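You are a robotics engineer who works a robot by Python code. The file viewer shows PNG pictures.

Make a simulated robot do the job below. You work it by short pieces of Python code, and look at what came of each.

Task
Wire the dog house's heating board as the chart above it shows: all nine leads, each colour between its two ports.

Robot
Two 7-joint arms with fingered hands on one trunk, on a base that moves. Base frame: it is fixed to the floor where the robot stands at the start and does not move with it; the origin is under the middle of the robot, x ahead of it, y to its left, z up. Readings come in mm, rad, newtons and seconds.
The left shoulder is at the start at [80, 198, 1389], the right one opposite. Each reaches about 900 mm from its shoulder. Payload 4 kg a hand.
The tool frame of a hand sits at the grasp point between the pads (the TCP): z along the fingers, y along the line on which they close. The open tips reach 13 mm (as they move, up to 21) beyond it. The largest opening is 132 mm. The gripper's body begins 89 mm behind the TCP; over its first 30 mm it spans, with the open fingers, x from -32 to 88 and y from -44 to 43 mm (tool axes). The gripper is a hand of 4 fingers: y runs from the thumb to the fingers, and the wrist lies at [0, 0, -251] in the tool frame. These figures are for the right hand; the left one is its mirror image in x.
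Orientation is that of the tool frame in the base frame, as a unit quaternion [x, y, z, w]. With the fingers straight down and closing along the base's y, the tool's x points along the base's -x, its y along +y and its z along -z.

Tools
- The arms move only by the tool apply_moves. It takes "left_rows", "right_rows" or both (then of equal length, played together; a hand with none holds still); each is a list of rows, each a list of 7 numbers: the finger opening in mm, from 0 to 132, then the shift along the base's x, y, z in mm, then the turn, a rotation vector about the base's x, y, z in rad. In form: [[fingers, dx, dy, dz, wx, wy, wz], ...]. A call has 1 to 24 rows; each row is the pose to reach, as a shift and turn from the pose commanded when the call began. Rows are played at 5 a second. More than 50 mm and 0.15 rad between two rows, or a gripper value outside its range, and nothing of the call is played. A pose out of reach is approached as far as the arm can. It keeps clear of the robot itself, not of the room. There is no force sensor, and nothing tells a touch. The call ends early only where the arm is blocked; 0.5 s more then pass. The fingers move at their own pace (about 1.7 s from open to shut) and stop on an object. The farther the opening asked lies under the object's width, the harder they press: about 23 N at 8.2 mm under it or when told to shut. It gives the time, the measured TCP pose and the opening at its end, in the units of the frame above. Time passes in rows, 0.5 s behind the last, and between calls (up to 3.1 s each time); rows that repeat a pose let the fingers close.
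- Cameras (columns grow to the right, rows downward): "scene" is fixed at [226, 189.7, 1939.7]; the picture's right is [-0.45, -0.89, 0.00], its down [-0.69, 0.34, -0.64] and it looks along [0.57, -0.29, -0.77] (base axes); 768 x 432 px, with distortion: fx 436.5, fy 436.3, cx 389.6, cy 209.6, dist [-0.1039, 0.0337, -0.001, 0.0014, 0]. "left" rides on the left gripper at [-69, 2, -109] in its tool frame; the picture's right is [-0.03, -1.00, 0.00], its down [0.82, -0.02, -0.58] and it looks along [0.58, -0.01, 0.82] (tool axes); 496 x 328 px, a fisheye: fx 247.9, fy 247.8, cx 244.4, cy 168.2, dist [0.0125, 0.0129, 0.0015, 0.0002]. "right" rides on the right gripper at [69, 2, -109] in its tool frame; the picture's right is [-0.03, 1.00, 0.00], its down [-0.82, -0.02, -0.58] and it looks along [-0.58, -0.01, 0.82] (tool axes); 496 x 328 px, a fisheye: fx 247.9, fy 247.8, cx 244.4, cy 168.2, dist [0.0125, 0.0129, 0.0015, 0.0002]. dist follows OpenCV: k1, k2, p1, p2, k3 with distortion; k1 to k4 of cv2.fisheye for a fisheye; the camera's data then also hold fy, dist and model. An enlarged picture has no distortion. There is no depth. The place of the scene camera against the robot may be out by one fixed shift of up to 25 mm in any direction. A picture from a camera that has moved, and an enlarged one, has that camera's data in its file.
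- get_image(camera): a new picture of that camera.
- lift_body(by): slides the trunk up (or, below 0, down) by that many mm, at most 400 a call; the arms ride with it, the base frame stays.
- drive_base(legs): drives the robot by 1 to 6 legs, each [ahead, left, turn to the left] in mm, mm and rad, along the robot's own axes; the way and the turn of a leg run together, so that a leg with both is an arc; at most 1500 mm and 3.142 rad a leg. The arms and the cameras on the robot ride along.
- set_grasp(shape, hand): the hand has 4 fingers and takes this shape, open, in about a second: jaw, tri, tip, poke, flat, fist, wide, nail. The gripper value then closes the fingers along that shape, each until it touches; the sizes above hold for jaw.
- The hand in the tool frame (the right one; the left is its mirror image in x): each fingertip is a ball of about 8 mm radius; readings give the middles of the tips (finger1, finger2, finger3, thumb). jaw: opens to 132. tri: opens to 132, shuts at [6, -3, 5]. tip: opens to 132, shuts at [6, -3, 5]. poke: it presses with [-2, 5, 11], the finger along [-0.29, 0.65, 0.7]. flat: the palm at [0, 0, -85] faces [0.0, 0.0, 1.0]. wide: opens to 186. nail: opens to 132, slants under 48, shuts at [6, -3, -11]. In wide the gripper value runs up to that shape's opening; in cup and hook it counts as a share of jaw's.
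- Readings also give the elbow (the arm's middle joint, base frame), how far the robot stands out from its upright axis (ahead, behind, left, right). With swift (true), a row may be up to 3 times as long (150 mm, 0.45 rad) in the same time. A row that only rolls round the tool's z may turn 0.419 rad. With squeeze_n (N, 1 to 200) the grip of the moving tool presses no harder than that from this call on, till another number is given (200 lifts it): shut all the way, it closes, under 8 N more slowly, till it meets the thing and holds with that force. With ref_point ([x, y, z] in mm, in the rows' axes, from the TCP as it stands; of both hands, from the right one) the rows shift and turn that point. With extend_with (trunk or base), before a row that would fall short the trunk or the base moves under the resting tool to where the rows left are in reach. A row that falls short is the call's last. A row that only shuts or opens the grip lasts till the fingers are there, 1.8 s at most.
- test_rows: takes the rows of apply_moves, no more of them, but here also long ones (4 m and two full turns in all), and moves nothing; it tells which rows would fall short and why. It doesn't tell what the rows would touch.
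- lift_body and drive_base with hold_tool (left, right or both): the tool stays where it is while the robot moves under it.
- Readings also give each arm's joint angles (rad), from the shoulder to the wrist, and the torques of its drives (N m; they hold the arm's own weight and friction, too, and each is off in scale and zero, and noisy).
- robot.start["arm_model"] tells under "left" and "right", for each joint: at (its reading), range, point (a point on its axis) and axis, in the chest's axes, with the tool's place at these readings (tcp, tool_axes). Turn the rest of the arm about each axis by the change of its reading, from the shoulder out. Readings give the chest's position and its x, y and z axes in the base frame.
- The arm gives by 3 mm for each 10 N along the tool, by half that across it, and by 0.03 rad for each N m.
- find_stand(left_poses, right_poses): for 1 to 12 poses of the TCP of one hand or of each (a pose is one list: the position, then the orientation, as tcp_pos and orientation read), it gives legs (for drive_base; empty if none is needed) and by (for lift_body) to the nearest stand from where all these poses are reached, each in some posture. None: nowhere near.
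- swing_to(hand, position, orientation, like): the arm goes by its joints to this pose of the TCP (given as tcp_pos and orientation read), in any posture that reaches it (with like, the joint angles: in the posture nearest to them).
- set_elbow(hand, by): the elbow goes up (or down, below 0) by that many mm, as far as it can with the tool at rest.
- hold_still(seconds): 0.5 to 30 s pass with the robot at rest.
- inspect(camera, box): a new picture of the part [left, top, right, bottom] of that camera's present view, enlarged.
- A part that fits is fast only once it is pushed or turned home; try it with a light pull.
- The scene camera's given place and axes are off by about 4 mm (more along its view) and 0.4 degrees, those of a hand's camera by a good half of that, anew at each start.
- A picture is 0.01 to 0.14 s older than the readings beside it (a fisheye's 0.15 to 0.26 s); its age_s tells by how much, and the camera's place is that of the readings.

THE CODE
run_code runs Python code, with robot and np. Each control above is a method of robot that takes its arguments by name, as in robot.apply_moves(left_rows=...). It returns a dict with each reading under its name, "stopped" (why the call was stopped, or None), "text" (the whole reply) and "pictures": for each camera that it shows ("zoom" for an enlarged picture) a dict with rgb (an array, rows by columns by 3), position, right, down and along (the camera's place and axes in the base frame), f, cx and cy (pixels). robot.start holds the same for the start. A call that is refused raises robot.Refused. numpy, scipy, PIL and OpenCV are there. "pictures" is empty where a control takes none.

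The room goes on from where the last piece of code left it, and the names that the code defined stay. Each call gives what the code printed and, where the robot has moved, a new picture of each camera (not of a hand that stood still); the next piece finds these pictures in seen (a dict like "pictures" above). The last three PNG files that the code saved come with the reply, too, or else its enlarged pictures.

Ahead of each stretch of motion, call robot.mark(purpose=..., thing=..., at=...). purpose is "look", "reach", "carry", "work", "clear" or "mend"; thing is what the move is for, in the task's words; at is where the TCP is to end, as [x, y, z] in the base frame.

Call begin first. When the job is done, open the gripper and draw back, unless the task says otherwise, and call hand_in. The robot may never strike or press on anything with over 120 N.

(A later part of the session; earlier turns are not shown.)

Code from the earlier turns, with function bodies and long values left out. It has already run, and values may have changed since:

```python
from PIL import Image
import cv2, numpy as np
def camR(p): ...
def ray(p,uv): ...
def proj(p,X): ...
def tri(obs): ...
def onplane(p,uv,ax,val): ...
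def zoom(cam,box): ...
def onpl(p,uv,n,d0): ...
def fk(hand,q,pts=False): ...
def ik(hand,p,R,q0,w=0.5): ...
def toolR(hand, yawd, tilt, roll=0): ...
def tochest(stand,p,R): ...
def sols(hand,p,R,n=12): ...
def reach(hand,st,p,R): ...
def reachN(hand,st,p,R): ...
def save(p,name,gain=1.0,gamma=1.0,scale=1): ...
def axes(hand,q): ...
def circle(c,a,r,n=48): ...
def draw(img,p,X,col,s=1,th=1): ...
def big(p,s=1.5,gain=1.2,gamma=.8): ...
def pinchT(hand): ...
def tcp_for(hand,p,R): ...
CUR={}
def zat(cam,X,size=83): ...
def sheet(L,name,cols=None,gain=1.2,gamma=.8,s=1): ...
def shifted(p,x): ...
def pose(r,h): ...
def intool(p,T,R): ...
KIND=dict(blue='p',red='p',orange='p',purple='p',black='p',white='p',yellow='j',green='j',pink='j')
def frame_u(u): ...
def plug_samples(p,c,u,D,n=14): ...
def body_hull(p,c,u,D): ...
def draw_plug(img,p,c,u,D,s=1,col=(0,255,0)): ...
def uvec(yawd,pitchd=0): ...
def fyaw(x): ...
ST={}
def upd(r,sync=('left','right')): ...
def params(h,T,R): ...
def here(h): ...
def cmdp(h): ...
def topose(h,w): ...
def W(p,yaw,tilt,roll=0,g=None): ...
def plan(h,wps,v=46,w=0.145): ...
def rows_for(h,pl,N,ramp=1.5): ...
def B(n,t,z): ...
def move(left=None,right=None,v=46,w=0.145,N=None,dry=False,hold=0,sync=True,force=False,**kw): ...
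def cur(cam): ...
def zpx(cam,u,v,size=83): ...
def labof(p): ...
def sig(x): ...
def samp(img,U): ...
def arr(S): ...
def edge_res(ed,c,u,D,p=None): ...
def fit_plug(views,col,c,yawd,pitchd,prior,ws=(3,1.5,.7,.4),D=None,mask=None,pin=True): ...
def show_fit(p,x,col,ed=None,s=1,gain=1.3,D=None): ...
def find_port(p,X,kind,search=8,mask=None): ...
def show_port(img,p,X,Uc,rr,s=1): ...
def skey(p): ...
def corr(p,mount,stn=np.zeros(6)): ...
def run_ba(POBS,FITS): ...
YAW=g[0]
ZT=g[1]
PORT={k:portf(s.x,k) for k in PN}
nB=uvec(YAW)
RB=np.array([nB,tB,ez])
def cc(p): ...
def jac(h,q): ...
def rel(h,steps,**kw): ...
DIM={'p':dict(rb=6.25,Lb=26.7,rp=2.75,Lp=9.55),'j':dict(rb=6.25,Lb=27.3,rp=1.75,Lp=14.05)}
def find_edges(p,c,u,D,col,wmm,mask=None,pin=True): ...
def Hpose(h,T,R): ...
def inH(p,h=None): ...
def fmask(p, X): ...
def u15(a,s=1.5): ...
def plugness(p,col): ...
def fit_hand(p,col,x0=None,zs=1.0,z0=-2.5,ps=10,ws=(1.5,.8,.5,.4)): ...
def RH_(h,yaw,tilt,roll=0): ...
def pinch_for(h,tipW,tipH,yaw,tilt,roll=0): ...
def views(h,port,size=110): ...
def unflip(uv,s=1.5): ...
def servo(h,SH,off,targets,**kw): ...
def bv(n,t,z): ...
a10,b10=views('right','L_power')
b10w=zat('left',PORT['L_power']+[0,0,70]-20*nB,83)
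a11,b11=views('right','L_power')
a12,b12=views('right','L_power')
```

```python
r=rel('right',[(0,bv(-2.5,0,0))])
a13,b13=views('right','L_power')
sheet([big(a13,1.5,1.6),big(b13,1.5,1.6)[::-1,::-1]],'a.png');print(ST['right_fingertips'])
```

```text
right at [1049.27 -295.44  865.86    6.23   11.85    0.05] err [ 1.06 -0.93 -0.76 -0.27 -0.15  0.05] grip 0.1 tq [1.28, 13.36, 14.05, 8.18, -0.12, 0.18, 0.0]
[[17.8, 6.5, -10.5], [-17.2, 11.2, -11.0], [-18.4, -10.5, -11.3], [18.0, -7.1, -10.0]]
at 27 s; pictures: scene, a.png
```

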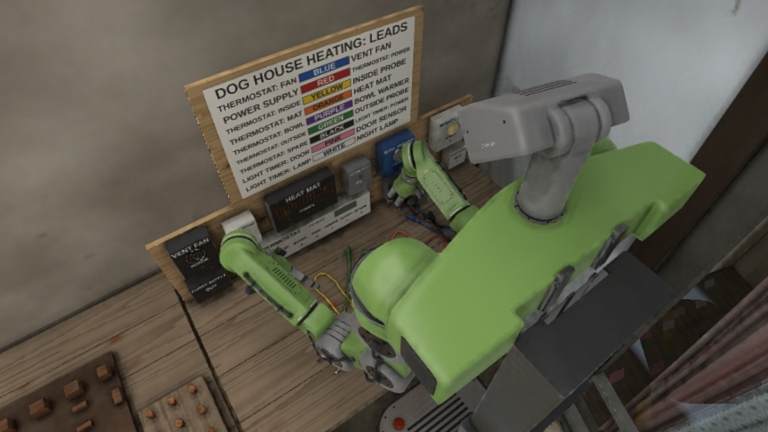

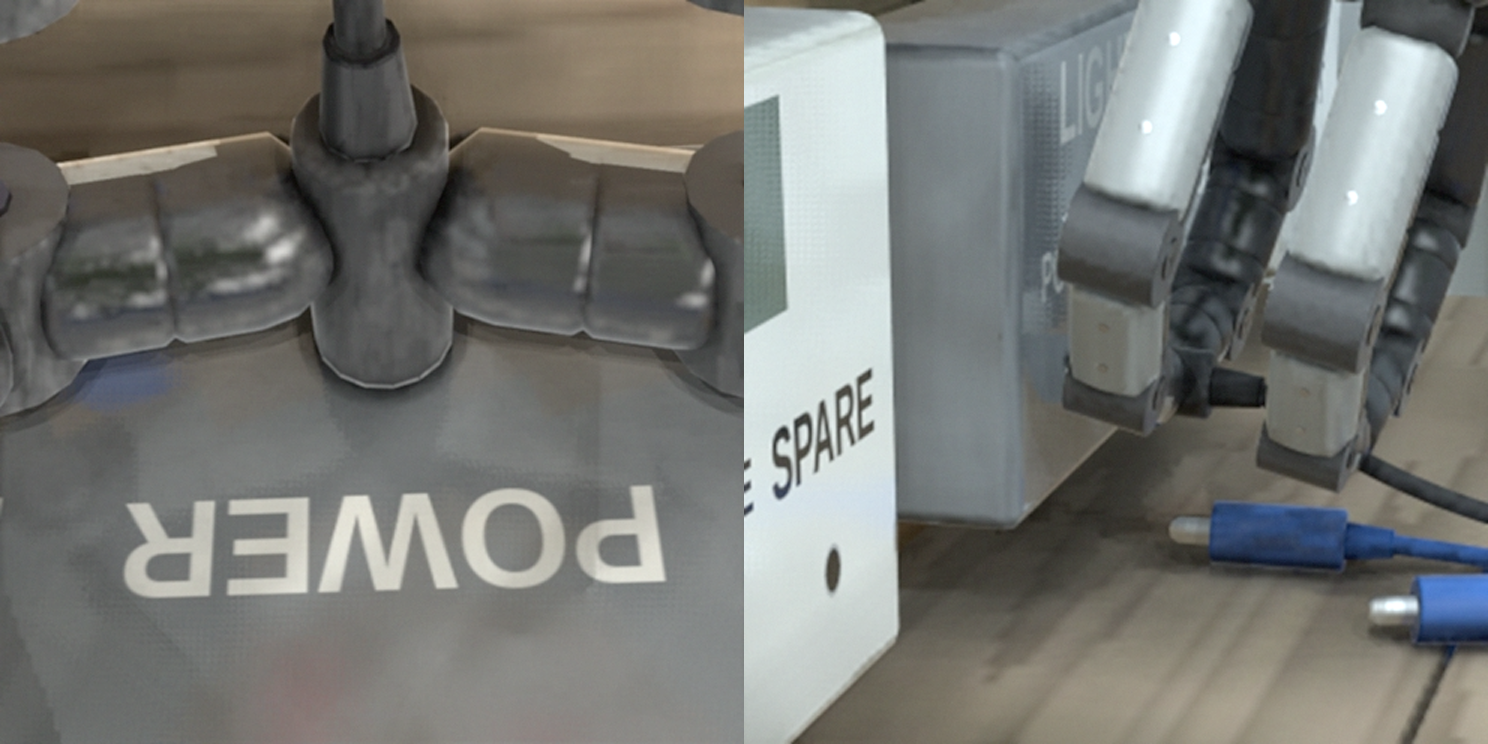

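```python
cur('right');zk=zpx('right',122,25);zl=zpx('left',200,215,110);zw=zpx('right',200,60,260)
sheet([big(zk,1,1.5),big(zl,1,1.3)[::-1,::-1],big(zw,1,1.3)],'a.png')
print(onplane(cc(CUR['right']),(124,30),2,ZT+6.25))
```

```text
[ 977.44 -365.32  826.14]
at 27 s; pictures: a.png
```

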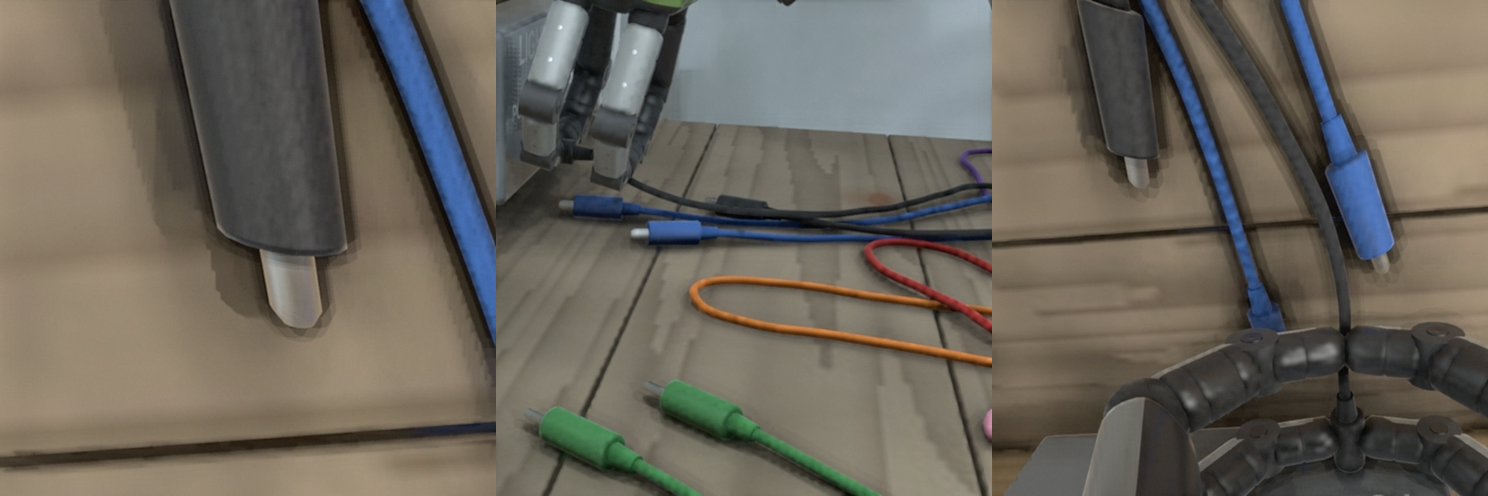

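```python
ZA=ZT+6.25
def guess(p,front,rear):
    c=onplane(p,front,2,ZA);e=onplane(p,rear,2,ZA);return c,float(np.degrees(np.arctan2(*(c-e)[1::-1])))
pw=cc(zw);c,yw=guess(pw,(1133-992,153),(1110-992,8));print(c,yw)
x,info=fit_plug([cc(zk)],'black',c,yw,0,lambda y:np.r_[(y[2]-ZA)/1,y[4]/2],ws=(2.5,1.5,.7));print(x,info['rms'])
u=uvec(x[3]);pin=x[:3]-21*u;pin[2]=ZT+8.3
robot.mark(purpose='clear',thing='black lead plug in LIGHT TIMER: POWER',at=list(map(float,cmdp('right')[:3]-18*nB+[0,0,20])))
r=rel('right',[(24,bv(1.5,0,0))])
c0=cmdp('right')
robot.mark(purpose='reach',thing='second black lead plug',at=list(map(float,pin+[0,0,30])))
r=move(right=[W(c0[:3]+bv(-6,0,20),c0[3],12),W(c0[:3]+bv(-35,-20,34),(c0[3]+x[3])/2,8),W(pin+[0,0,42]-8*u,x[3],1)],v=30,sync=False)
cur('right');cur('left');a14=zat('right',pin+5*u,110);b14=zat('left',PORT['L_power']-20*nB,30)
sheet([big(a14,1.5,1.6),big(b14,1.5,1.6)[::-1,::-1]],'a.png')
```

```text
[ 974.41 -365.92  826.14] -9.511774259541236
[ 973.57 -364.97  827.36   -8.75   -0.62] 1.1822369193091768
right at [1048.64 -295.85  866.89    6.1    11.95   -0.06] err [-1.05 -1.58  0.27 -0.39 -0.05 -0.06] grip 24.8 tq [-0.15, 14.84, 14.09, 7.85, 0.1, -0.29, 0.05]
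right n 7 at [ 943.27 -362.52  870.76   -8.83    1.15   -0.03] err [-1.64 -1.96  0.57 -0.08  0.15 -0.03] grip 24.8
at 30 s; pictures: scene, right, a.png
```

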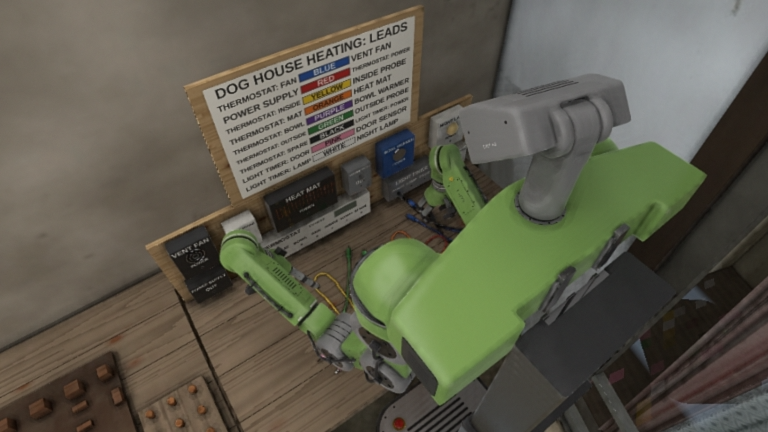

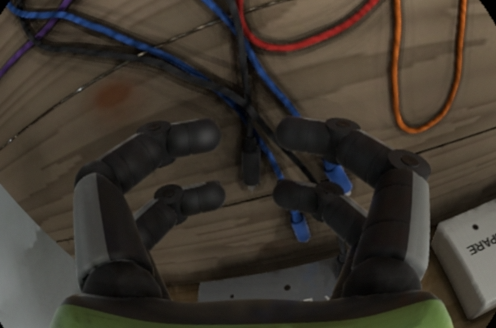

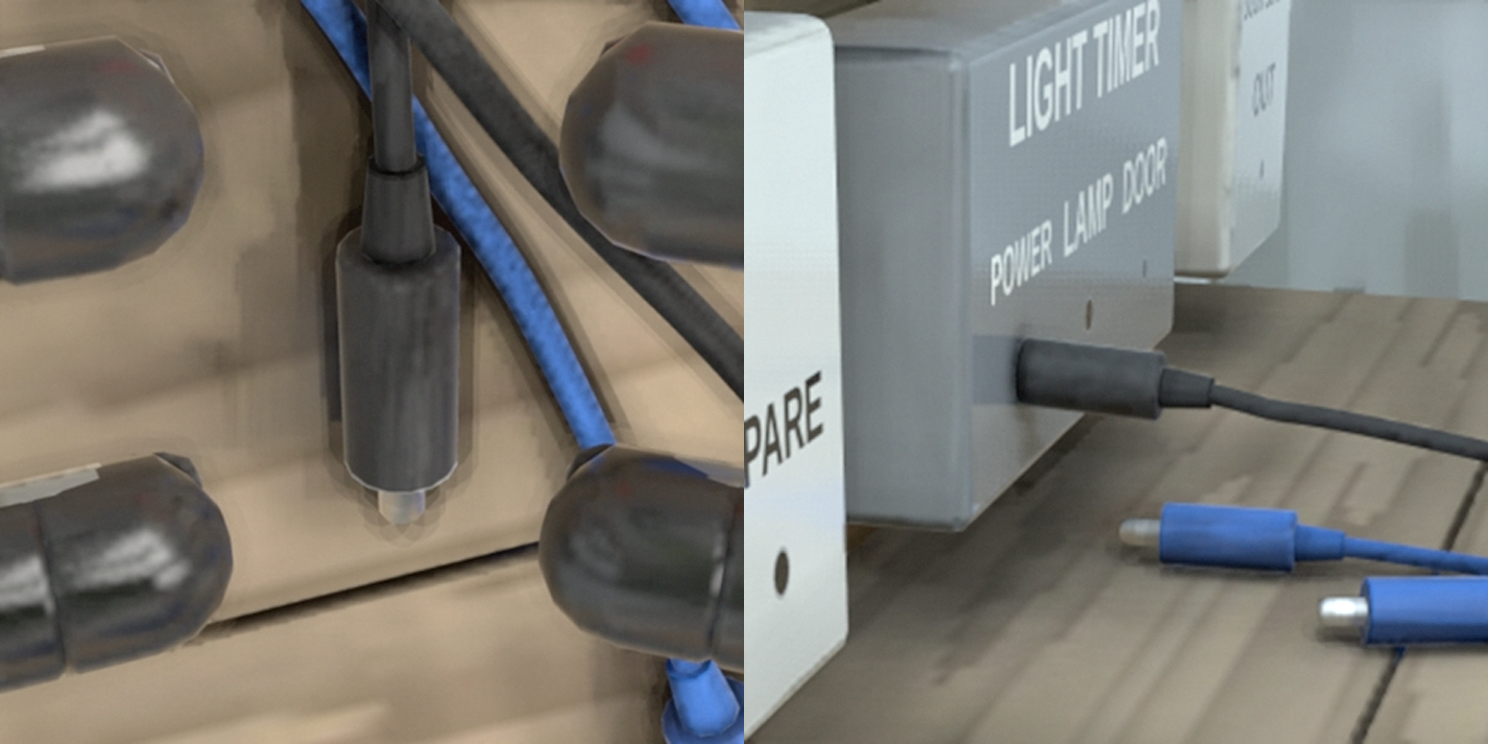

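```python
def ortho(p,o,yawd,half=(70,70),res=5,z=None,gain=1.4,gamma=.8):
    f=uvec(yawd);l=uvec(yawd+90);a=np.arange(half[0],-half[0],-1/res);b=np.arange(half[1],-half[1],-1/res)
    X=np.array([o[0],o[1],ZT+2.5 if z is None else z])+a[:,None,None]*f+b[None,:,None]*l
    U=proj(p,X.reshape(-1,3)).reshape(len(a),len(b),2).astype(np.float32)
    im=cv2.remap(p['rgb'],U[...,0],U[...,1],cv2.INTER_CUBIC)
    im=(np.clip(im/255.*gain,0,1)**gamma*255).astype(np.uint8)
    return np.ascontiguousarray(im),(lambda x,y:(int((half[1]-y)*res),int((half[0]-x)*res)))
def footprint(p,pin,yawd,g=24,res=5,half=(60,70),dy=0):
    im,px=ortho(p,pin-10*uvec(yawd),yawd,half,res)
    for x in(10,-26):
        for sg in(1,-1):
            cv2.circle(im,px(x,dy+sg*(g/2+8)),8*res,(0,255,255),1,cv2.LINE_AA);cv2.rectangle(im,px(x+5,dy+sg*(g/2+2.7)),px(x-5,dy+sg*(g/2+11)),(255,255,0),1)
            cv2.rectangle(im,px(x+11,dy+sg*(g/2+15)),px(x-11,dy+sg*(g/2+33)),(255,0,255),1)
    return im
pv=cc(a14);c,yw=guess(pv,u15((401,458)),u15((398,262)))
x,info=fit_plug([pv],'black',c,yw,0,lambda y:np.r_[(y[2]-ZA)/3,y[4]/3],ws=(2,1,.5,.4));print(x,info['rms'],info['sd'])
u=uvec(x[3]);pin=x[:3]-21*u
zw=zpx('right',250,140,230)
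sheet([show_fit(pv,x,'black',info['eds'][0],1.4,1.6),footprint(cc(zw),pin,x[3])],'a.png')
b15=zat('left',pin,40);sheet([big(b15,2,1.5)[::-1,::-1]],'b.png')
```

```text
[ 972.3  -363.81  824.79   -9.2     0.68] 0.6030791613916423 [0.57 0.09 0.63 0.22 1.34]
at 30 s; pictures: a.png, b.png
```

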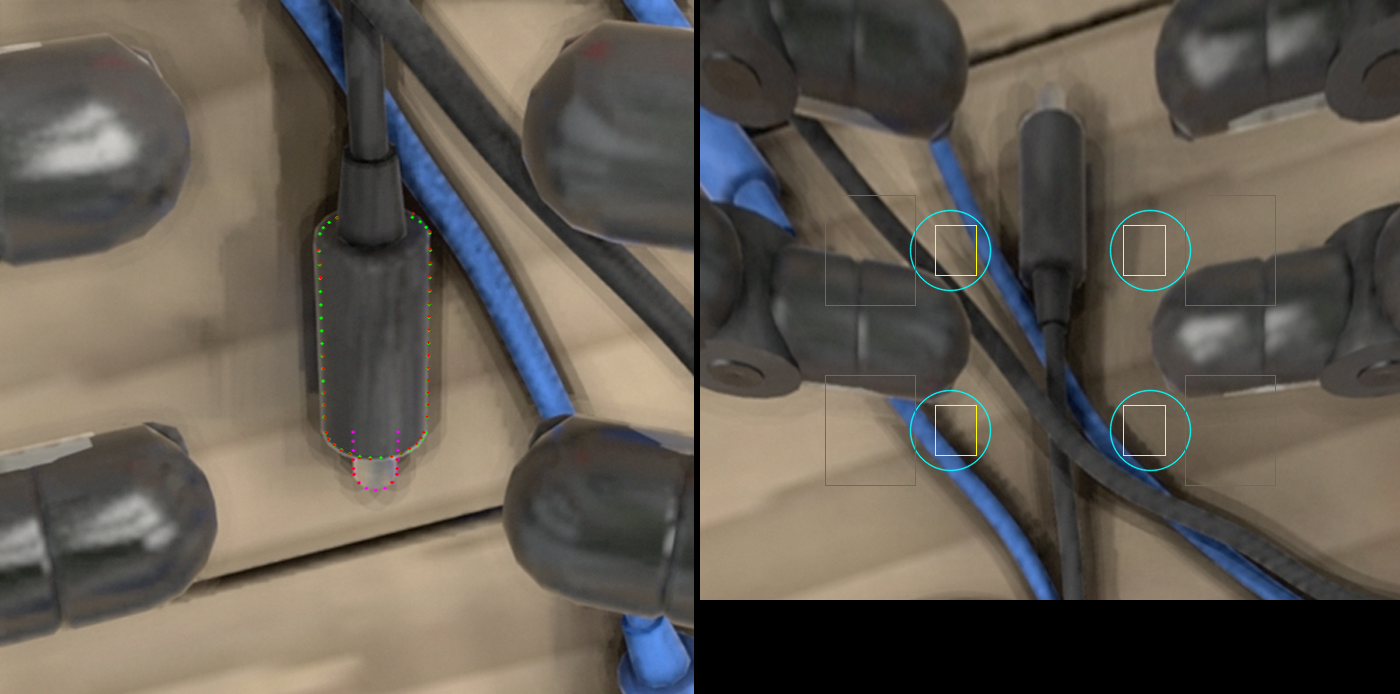

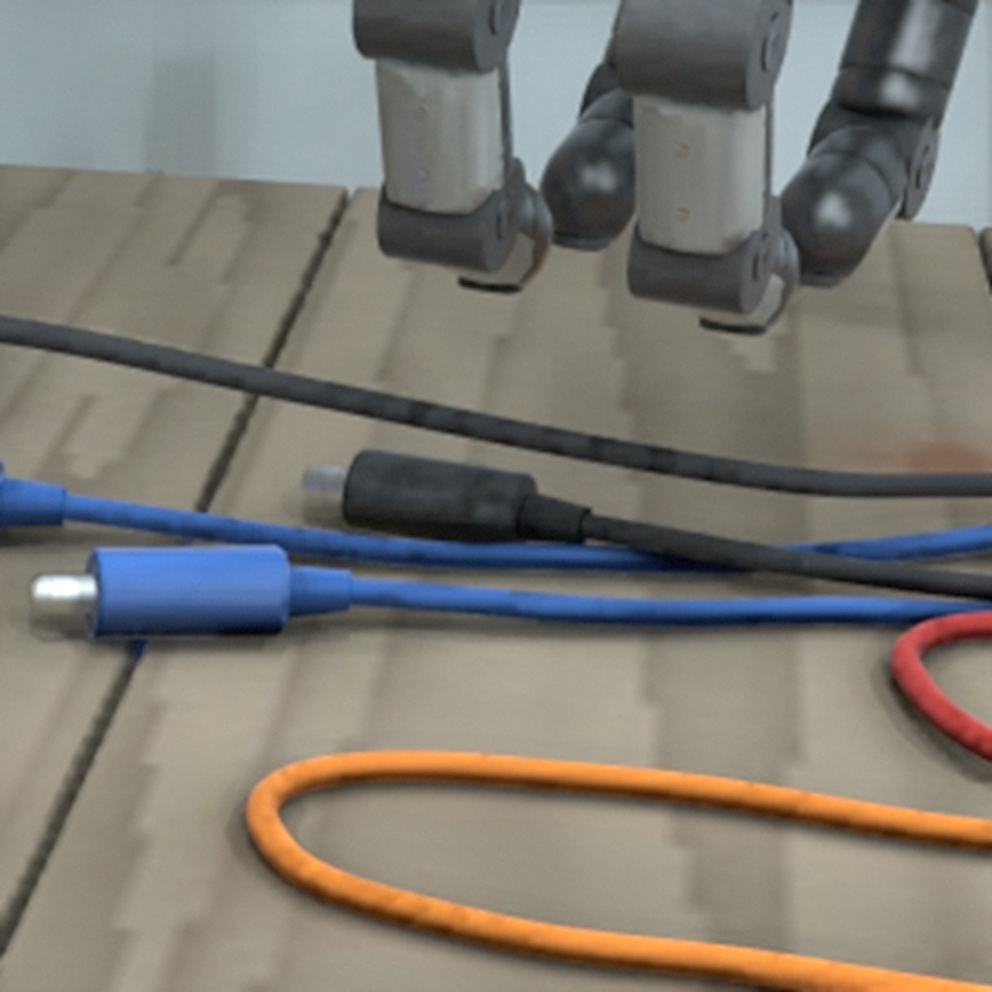

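```python
def zfull(cam): return zpx(cam,248,164,500)
def mosaic(cam,o,yawd,half,res,grid=((90,60),(190,60),(300,60),(400,60),(90,160),(190,160),(300,160),(400,160),(90,250),(190,250),(300,250),(400,250)),size=130,z=None):
    f=uvec(yawd);l=uvec(yawd+90);a=np.arange(half[0],-half[0],-1/res);b=np.arange(half[1],-half[1],-1/res)
    X=(np.array([o[0],o[1],ZT+2.5 if z is None else z])+a[:,None,None]*f+b[None,:,None]*l).reshape(-1,3)
    out=np.zeros((len(X),3),np.uint8);best=np.zeros(len(X))
    for uv in grid:
        p=cc(zpx(cam,*uv,size));U=proj(p,X);front=(X-p['position'])@p['along']>10
        ins=front&(U.min(1)>1)&(U.max(1)<494);sc=ins*p['f']
        im=cv2.remap(p['rgb'],U[:,0].reshape(len(a),-1).astype(np.float32),U[:,1].reshape(len(a),-1).astype(np.float32),cv2.INTER_LINEAR).reshape(-1,3)
        k=sc>best;out[k]=im[k];best[k]=sc[k]
    im=(np.clip(out.reshape(len(a),len(b),3)/255.*1.4,0,1)**.8*255).astype(np.uint8)
    return np.ascontiguousarray(im)
def gridB(im,n0,t0,half,res,step=50):
    for n in np.arange(np.ceil((n0-half[0])/step)*step,n0+half[0],step):
        y=int((n0+half[0]-n)*res);cv2.line(im,(0,y),(12,y),(255,255,0),1);cv2.putText(im,str(int(n)),(14,y+4),0,.4,(255,255,0),1)
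        for t in np.arange(np.ceil((t0-half[1])/step)*step,t0+half[1],step): cv2.drawMarker(im,(int((t0+half[1]-t)*res),y),(255,255,0),0,5,1)
    for t in np.arange(np.ceil((t0-half[1])/step)*step,t0+half[1],step):
        cv2.putText(im,str(int(t)),(int((t0+half[1]-t)*res)-14,12),0,.4,(255,255,0),1)
    return im
def tmap(cam,n0,t0,half=(200,250),res=2.5,**kw): return gridB(mosaic(cam,B(n0,t0,0),YAW,half,res,**kw),n0,t0,half,res)
Image.fromarray(tmap('right',850,-520,(200,220),2.5)).save('a.png')
zl=zpx('left',190,225,100);sheet([big(zl,2,1.3)[::-1,::-1]],'b.png');print(RB@pin)
```

```text
[ 883.5  -504.82  824.79]
at 30 s; pictures: a.png, b.png
```

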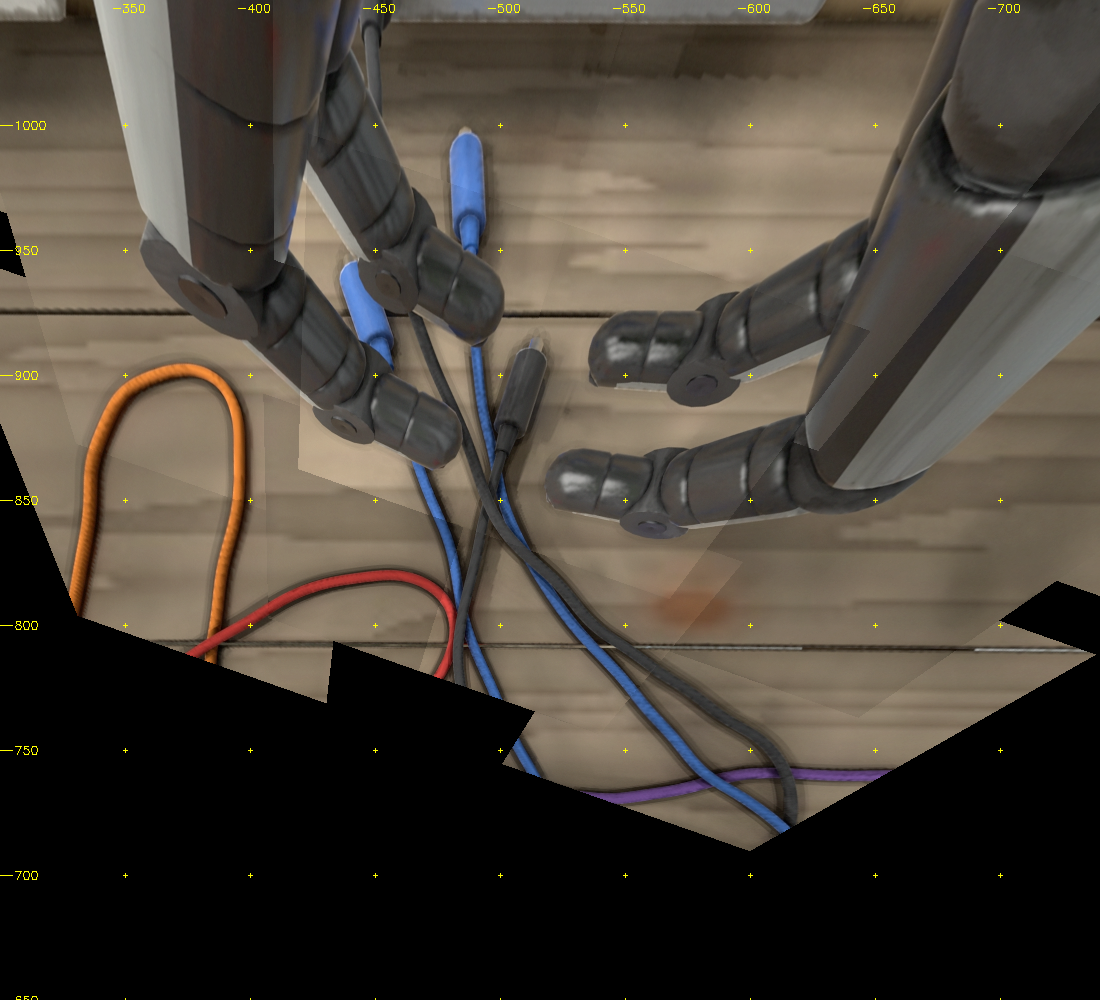

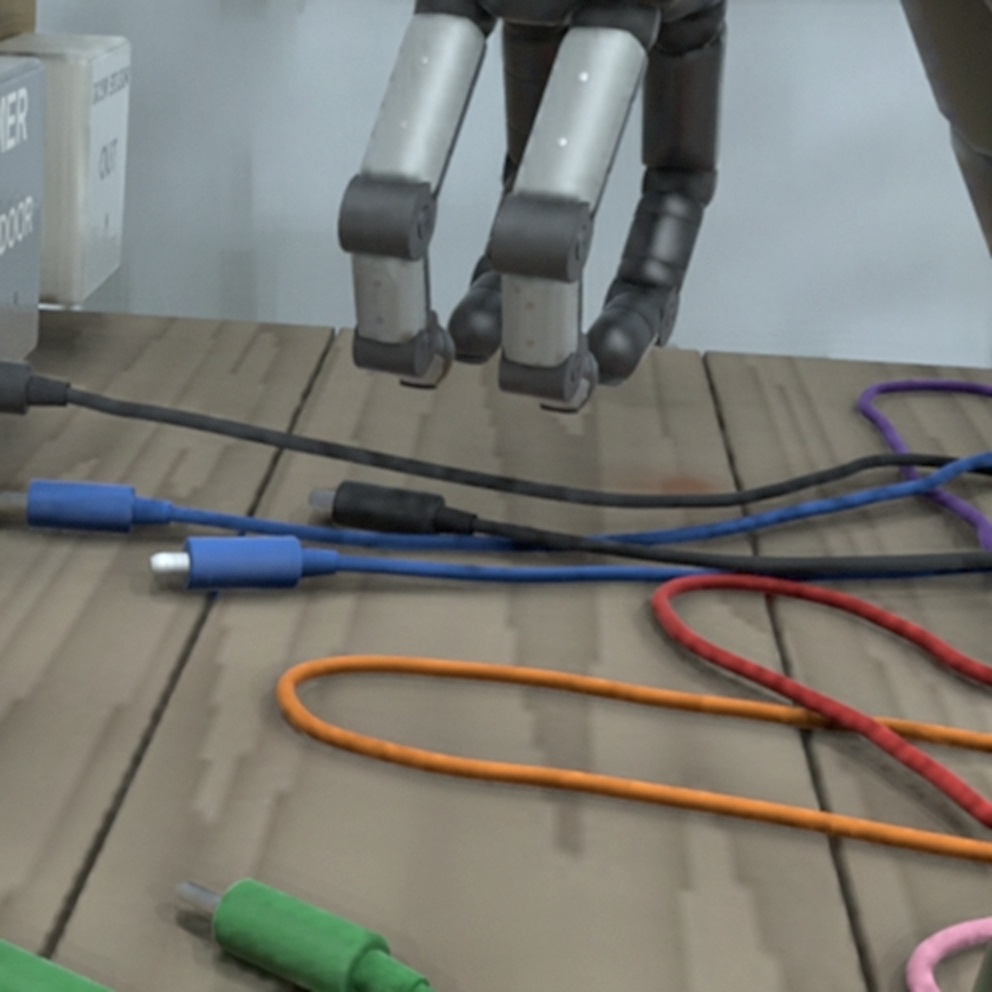

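```python
def to_cmd(h,Xread): return np.array(Xread)-(here(h)[:3]-cmdp(h)[:3])
pc=to_cmd('right',pin);pc[2]=828.7;yw=x[3]-(here('right')[3]-cmdp('right')[3]);print(pc,yw)
robot.mark(purpose='reach',thing='second black lead plug',at=list(map(float,pc-[0,0,11]-18*u)))
r=move(right=[W(pc+[0,0,16],yw,0,5,g=18),W(pc,yw,0,5)],v=13,sync=False)
cur('right');a16=zat('right',pin-3*u,125);b16=zat('left',pin,30)
q=inH(a16);xq,info=fit_plug([q],'black',np.array([21,0,-3.]),0,0,lambda y:np.r_[(y[4])/1,(y[2]+3)/2],ws=(2.5,1.5,.7,.4),mask=fmask);print(xq,info['rms'],ST['right_fingertips'],ST['right_joint torques'])
sheet([show_fit(q,xq,'black',info['eds'][0],1.5,1.6),big(b16,1.5,1.6)[::-1,::-1]],'a.png')
```

```text
[ 953.21 -358.49  828.7 ] -9.11870678372393
right n 5 at [ 952.23 -359.87  829.84   -9.07   -0.05    4.94] err [-0.98 -1.38  1.14  0.05 -0.05 -0.06] grip 17.7
[18.78  0.97 -1.69  1.61 -0.27] 0.8300028231923734 [[17.8, 17.0, -10.7], [-17.9, 16.5, -10.9], [-18.2, -17.3, -11.2], [18.1, -15.7, -11.7]] [0.15, 9.95, 11.44, 6.09, 0.16, 0.1, -0.01]
at 32 s; pictures: scene, right, a.png
```

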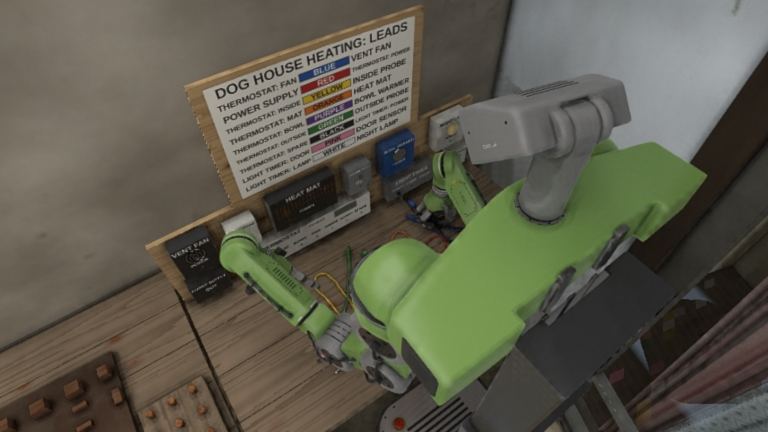

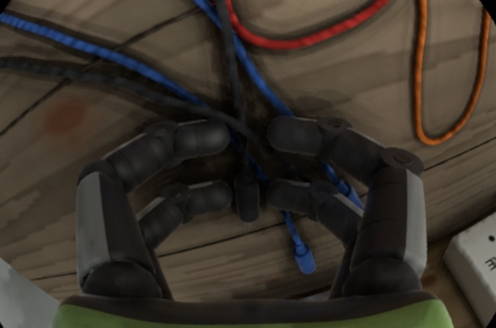

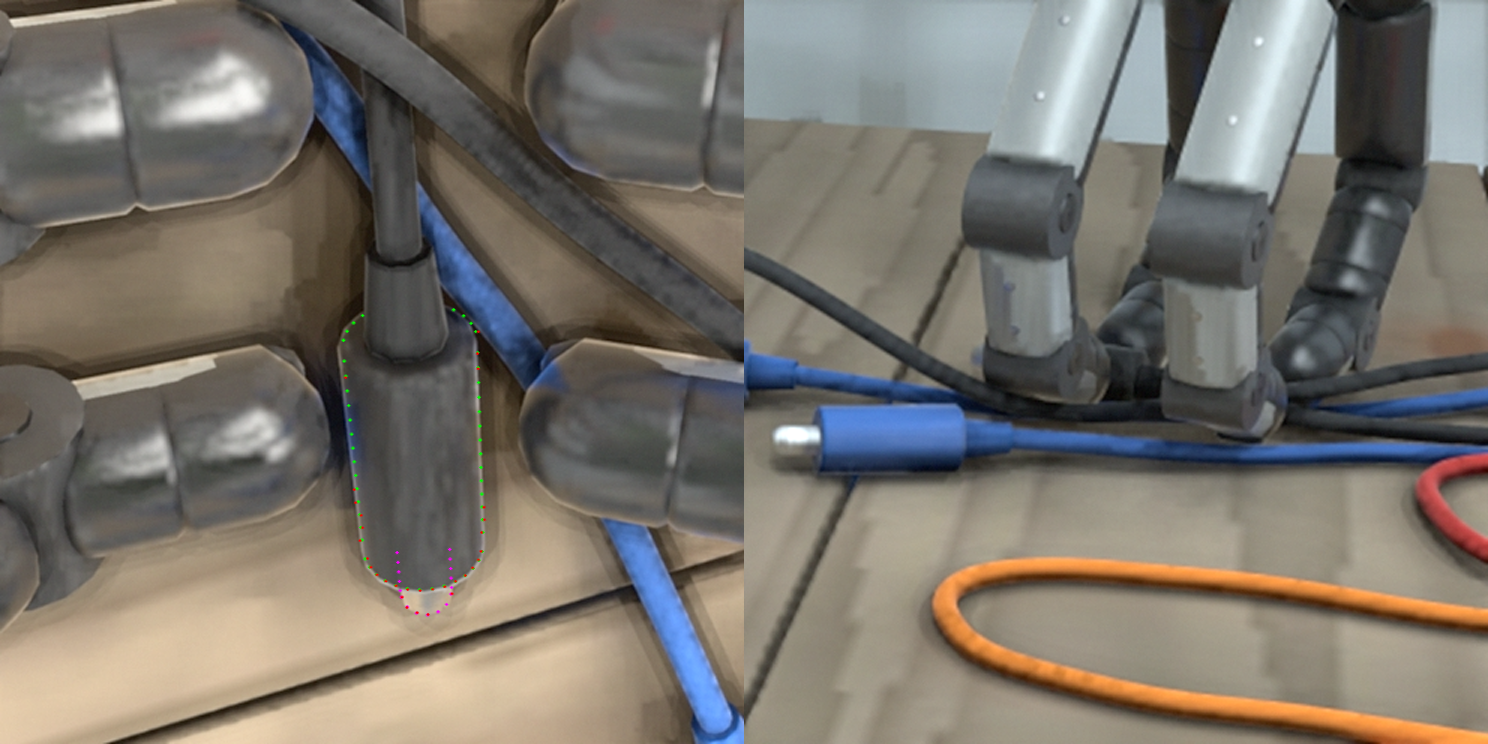

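```python
d=-2*u
r=rel('right',[(18,d+[0,0,1.]),(5.5,d),(5.5,d),(5.5,d+[0,0,5]),(5.5,d+[0,0,14],[0,0,-2]),(5.5,d+[0,0,26],[0,1,-4]),(5.5,d+[0,0,38],[0,2,-5])],squeeze_n=12)
print(ST['right_fingertips'])
cur('right');a17=zat('right',here('right')[:3]-3*u,125);b17=zat('left',here('right')[:3],40)
sheet([big(a17,1.5,1.6),big(b17,1.5,1.6)[::-1,::-1]],'a.png')
```

```text
right at [ 950.52 -359.21  866.57   -9.06    1.83    0.14] err [-0.72 -1.03 -0.13  0.06 -0.17  0.14] grip 4.3 tq [0.7, 11.08, 12.98, 7.9, 0.1, -0.2, 0.07]
[[17.7, 7.2, -11.5], [-18.1, 11.5, -10.3], [-17.8, -12.3, -11.0], [18.1, -9.9, -12.2]]
at 34 s; pictures: scene, right, a.png
```

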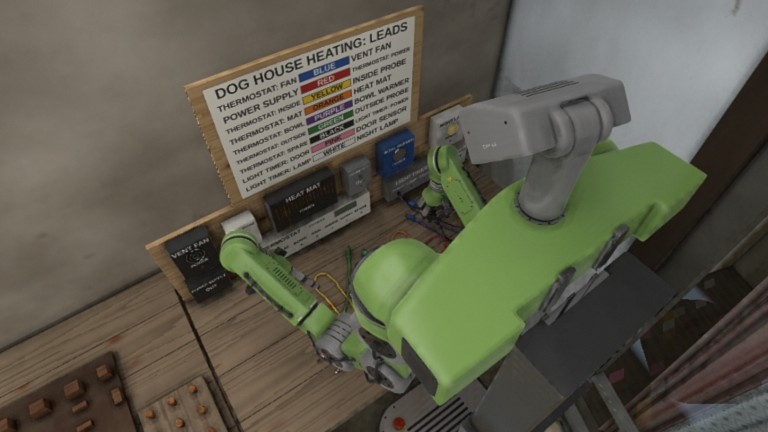

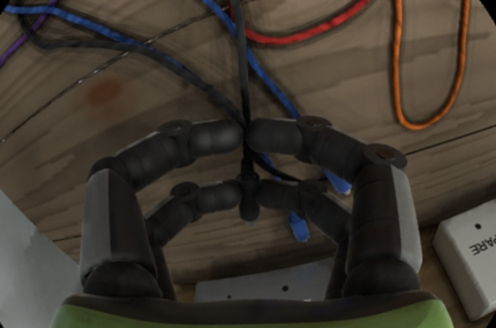

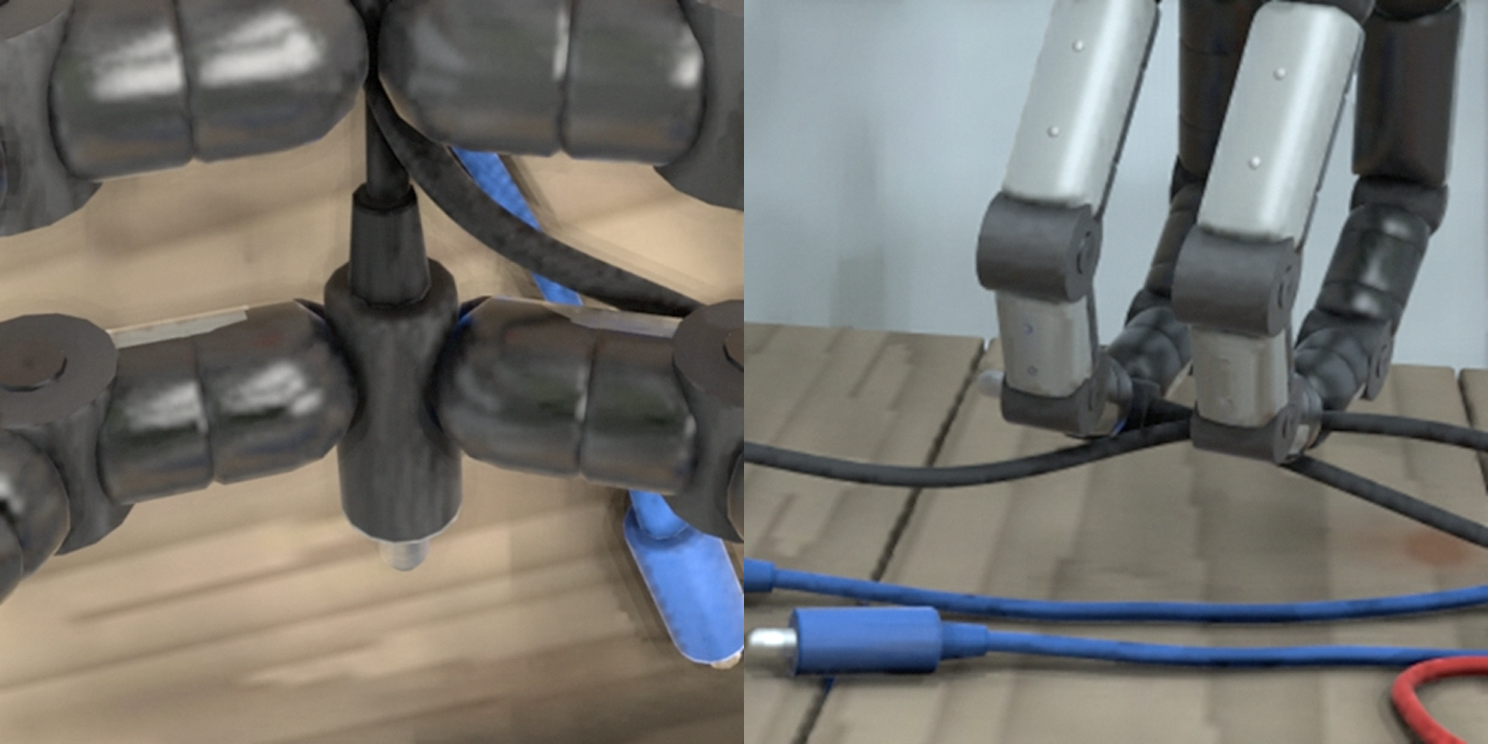

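```python
c0=cmdp('right');pd=B(899,-537,828.6)
robot.mark(purpose='mend',thing='second black lead plug, free the other cord from the fingers',at=list(map(float,pd-[0,0,11]-18*u)))
d=pd-c0[:3]
r=rel('right',[(5.5,d*[.4,.4,.15],[0,-.7,0]),(5.5,d*[.85,.85,.5],[0,-1.4,0]),(5.5,d*[1,1,.85],[0,-2,0]),(5.5,d,[0,-2,0]),(26,d,[0,-2,0]),(26,d+[0,0,12],[0,-2,0]),(25,d+[0,0,28]-3*u,[0,-2,0]),(24,d+[0,0,36]-6*u,[0,-2,0])])
cur('right');a18=zat('right',pd+3*u,110);zw=zpx('right',250,140,230);b18=zat('left',pd,50)
pv=cc(a18);x,info=fit_plug([pv],'black',to_cmd('right',pd)*0+np.r_[(pd+20*u)[:2],ZA],c0[3]+2,0,lambda y:np.r_[(y[2]-ZA)/3,y[4]/3],ws=(4,2,1,.5,.4));print(x,info['rms'],info['sd'])
u=uvec(x[3]);pin=x[:3]-22*u
sheet([show_fit(pv,x,'black',info['eds'][0],1.2,1.6),footprint(cc(zw),pin,x[3],half=(60,60)),big(b18,1.2,1.5)[::-1,::-1]],'a.png')
```

```text
right at [ 965.2  -388.19  864.67   -9.06   -0.1    -0.24] err [-0.79  0.66  0.07  0.06 -0.1  -0.24] grip 24.2 tq [0.76, 12.76, 13.51, 7.57, -0.01, 0.02, -0.02]
[ 997.38 -393.92  819.88  -20.11    0.41] 0.7137875436042311 [0.72 0.15 0.83 0.29 1.16]
at 36 s; pictures: scene, right, a.png
```

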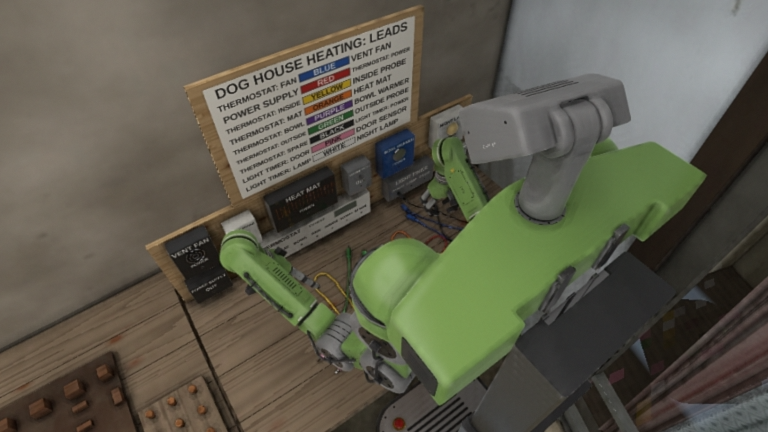

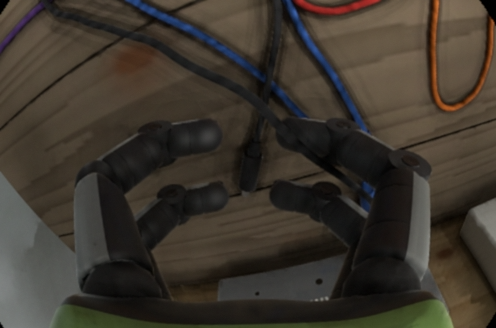

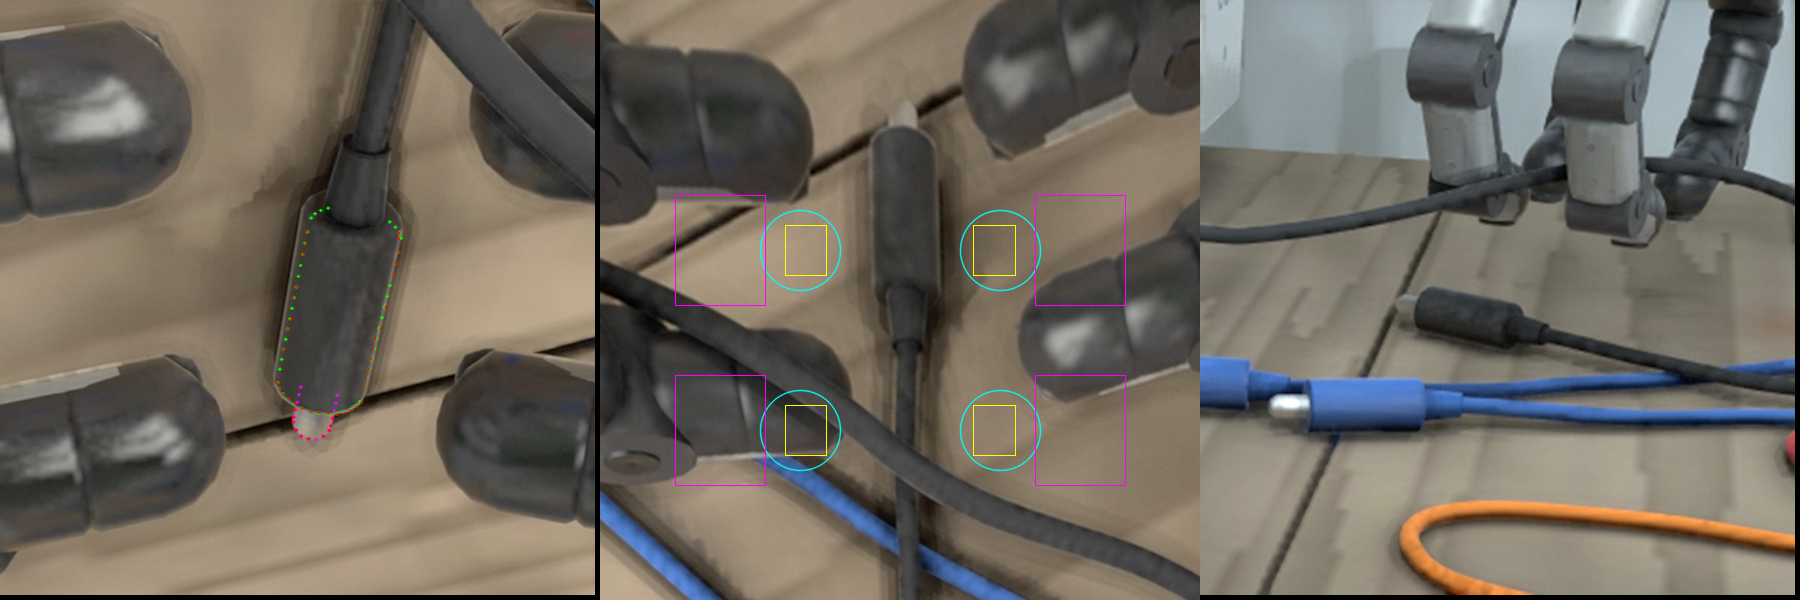

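```python
r=rel('right',[(40,[0,0,2]),(56,[0,0,6]),(72,[0,0,12]),(88,[0,0,20]),(92,[0,0,32]),(92,[0,0,42])])
cur('right');b19=zat('left',pd+[0,0,30],70);zw=zpx('right',250,120,230)
sheet([big(zw,1.5,1.5),big(b19,1.5,1.5)[::-1,::-1]],'a.png')
```

```text
right at [ 965.4  -388.39  906.87   -9.06   -0.1    -0.24] err [-0.59  0.46  0.27  0.06 -0.1  -0.24] grip 94.0 tq [0.36, 12.73, 14.0, 7.28, -0.01, -0.08, 0.01]
at 38 s; pictures: scene, right, a.png
```

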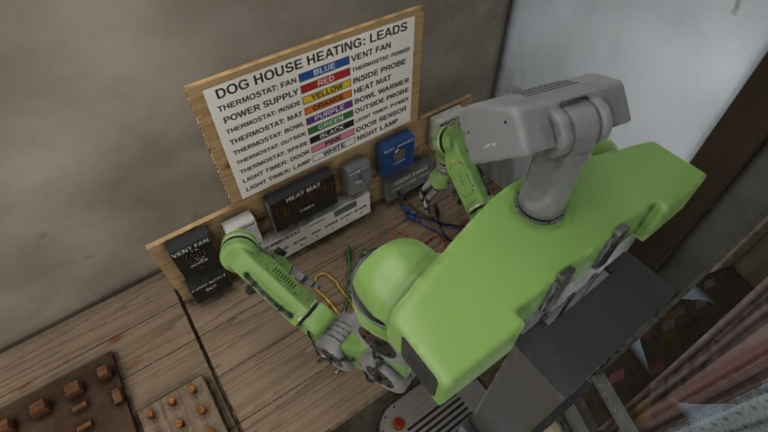

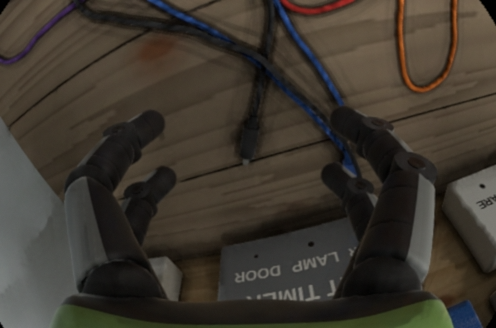

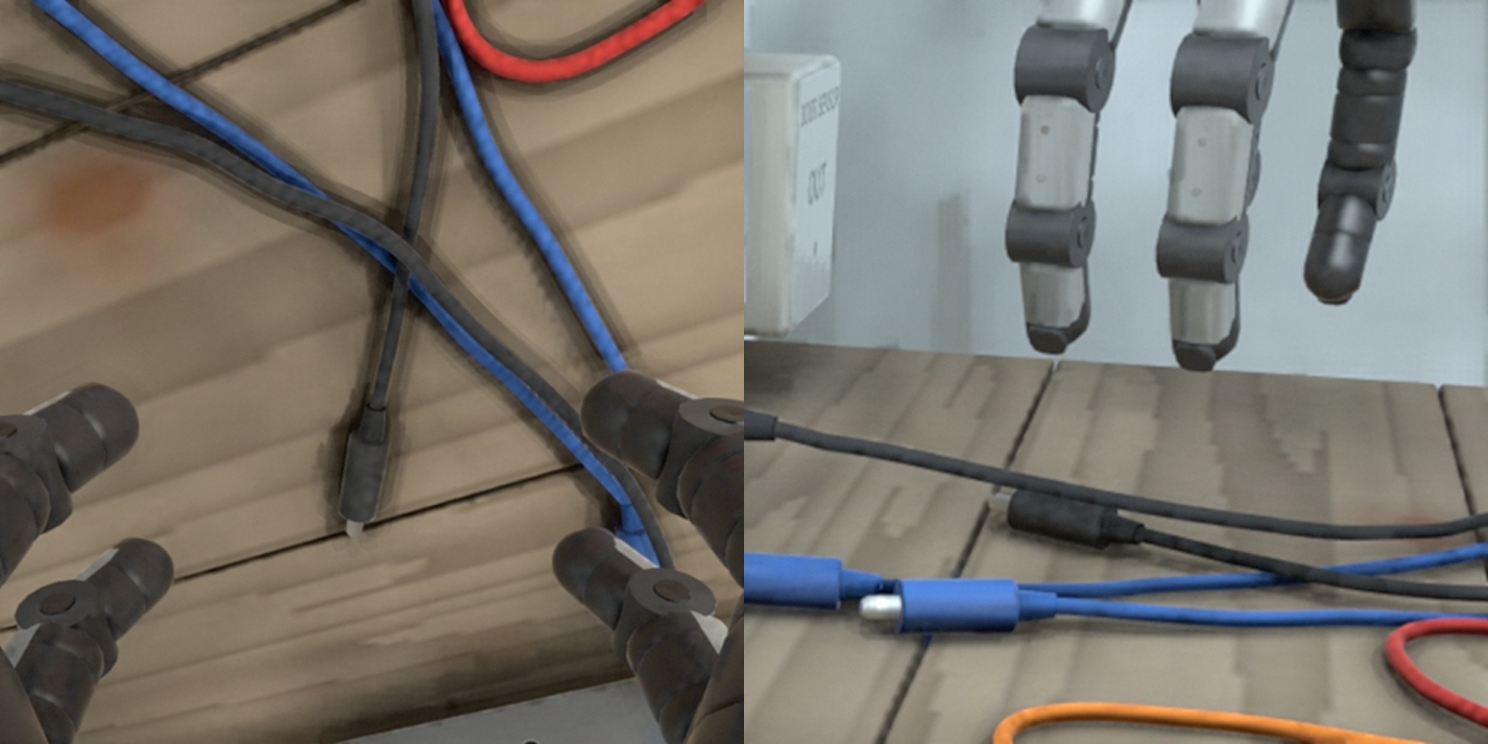

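```python
def inside_map(p,col):
    k='_in'+col
    if k not in p:
        L=labof(p)[...,0]
        if col=='black': m=-np.log(L+8)*2.5
        elif col=='white': m=np.log(L+8)*1.2+plugness(p,col)*.3
        else: m=plugness(p,col)
        p[k]=m.astype(np.float32)
    return p[k]
def find_edges(p,c,u,D,col,wmm,mask=None,pin=True):
    X,T,I,Lb=arr(plug_samples(p,c,u,D));U=proj(p,X);t=proj(p,X+.1*T)-U;n=np.c_[-t[:,1],t[:,0]];n/=np.linalg.norm(n,axis=1)[:,None]
    n*=np.sign(np.sum(n*(U-proj(p,I)),1))[:,None]
    ppm=np.linalg.norm(proj(p,c+np.array(p['right']))-proj(p,c));w=max(2.5,wmm*ppm);s=np.arange(-w-4,w+4.01,.5)
    Q=U[:,None]+s[None,:,None]*n[:,None];L=samp(labof(p),Q);M=samp(inside_map(p,col),Q);sc=s[8:-8]
    g=np.linalg.norm(L[:,4:]-L[:,:-4],axis=2)[:,6:-6]
    if col in('black','white'):
        dm=np.clip((M[:,:-4]-M[:,4:])[:,6:-6],0,None);sb=np.sqrt(dm)*2.5;gb=dm
    else:
        Mi=(M[:,1:-15]+M[:,3:-13])/2;Mo=(M[:,15:-1]+M[:,13:-3])/2;sb=np.sqrt(g)*(np.clip(Mi-Mo,0,1)+.03);gb=g
    body=(Lb<3)[:,None];score=np.where(body,sb,np.sqrt(g)*.3)*np.exp(-.5*(sc/w)**2);gg=np.where(body,gb,g)
    j=score.argmax(1);best=score[np.arange(len(j)),j]
    wt=gg**2*(abs(sc[None]-sc[j][:,None])<=1.6);off=(wt*sc).sum(1)/np.maximum(wt.sum(1),1e-9)
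    if col!='black': off=off-0.6*(Lb<3)
    E=U+off[:,None]*n;Hh,Ww=p['rgb'].shape[:2]
    ok=(best>.6)&(E[:,0]>3)&(E[:,0]<Ww-4)&(E[:,1]>3)&(E[:,1]<Hh-4)
    hull=body_hull(p,c,u,D).astype(np.float32)
    for i in np.where(Lb>=3)[0]:
        if not pin or cv2.pointPolygonTest(hull,tuple(map(float,U[i])),True)>-3: ok[i]=False
    if mask is not None: ok&=~mask(p,X)
    return dict(E=E,n=n,ok=ok,lab=Lb,ppm=ppm,p=p)
def coarse(p,col,c,yawd,pitchd,w=6,dyaws=(-8,-6,-4,-2,0,2,4,6,8),dps=(0,),mask=None):
    D=DIM[KIND[col]];m=cv2.GaussianBlur(inside_map(p,col),(0,0),1.0);gy,gx=np.gradient(m);best=(-1,None)
    ppm=np.linalg.norm(proj(p,c+np.array(p['right']))-proj(p,c));a=np.arange(-w*ppm,w*ppm+.1,1.5);G=np.stack(np.meshgrid(a,a),-1).reshape(-1,2)
    for dy in dyaws:
      for dp in dps:
        u=uvec(yawd+dy,pitchd+dp);c1=c-13*uvec(yawd,pitchd)+13*u
        X,T,I,Lb=arr(plug_samples(p,c1,u,D));k=Lb<3
        if mask is not None: k&=~mask(p,X)
        X,T,I,Lb=X[k],T[k],I[k],Lb[k];U=proj(p,X);t=proj(p,X+.1*T)-U;n=np.c_[-t[:,1],t[:,0]];n/=np.linalg.norm(n,axis=1)[:,None];n*=np.sign(np.sum(n*(U-proj(p,I)),1))[:,None]
        Q=np.clip(np.round(G[:,None]+U[None]).astype(int),0,np.array(m.shape[::-1])-1)
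        sc=np.sqrt(np.clip(-(gx[Q[...,1],Q[...,0]]*n[:,0]+gy[Q[...,1],Q[...,0]]*n[:,1]),0,.15))@np.where(Lb==0,1.,1.5)/len(Lb)
        if sc.max()>best[0]: best=(sc.max(),onplane(p,proj(p,c1)+G[sc.argmax()],2,c1[2]),yawd+dy,pitchd+dp)
    return best
def fit_table(p,col,c,yawd,zs=2,w=6,dy=8):
    q=cc(p);c=np.r_[c[:2],ZA];s,c,yw,_=coarse(q,col,c,yawd,0,w,np.arange(-dy,dy+.1,2))
    x,info=fit_plug([q],col,c,yw,0,lambda y:np.r_[(y[2]-ZA)/zs,y[4]/1.5],ws=(.8,.5,.4));info['q']=q;info['score']=s
    print(col,'fit',x,'rms %.2f n %d score %.2f'%(info['rms'],info['n'],s),'sd',info['sd'][:3]);return x,info
x0,i0=fit_table(a18,'black',np.array([990,-391,ZA]),-19)
a20=zat('right',x0[:3]-12*uvec(x0[3]));x,info=fit_table(a20,'black',x0[:3],x0[3])
u=uvec(x[3]);pin=x[:3]-22*u
sheet([show_fit(i0['q'],x0,'black',i0['eds'][0],1.2,1.6),show_fit(info['q'],x,'black',info['eds'][0],1.2,1.6),footprint(cc(zw),pin,x[3],half=(60,60))],'a.png')
```

```text
black fit [ 988.85 -391.88  830.84  -17.77   -1.86] rms 1.21 n 49 score 0.34 sd [0.47 0.1  0.53]
black fit [ 988.01 -393.49  831.22  -19.77   -1.47] rms 1.11 n 57 score 0.31 sd [0.4  0.1  0.58]
at 38 s; pictures: a.png
```

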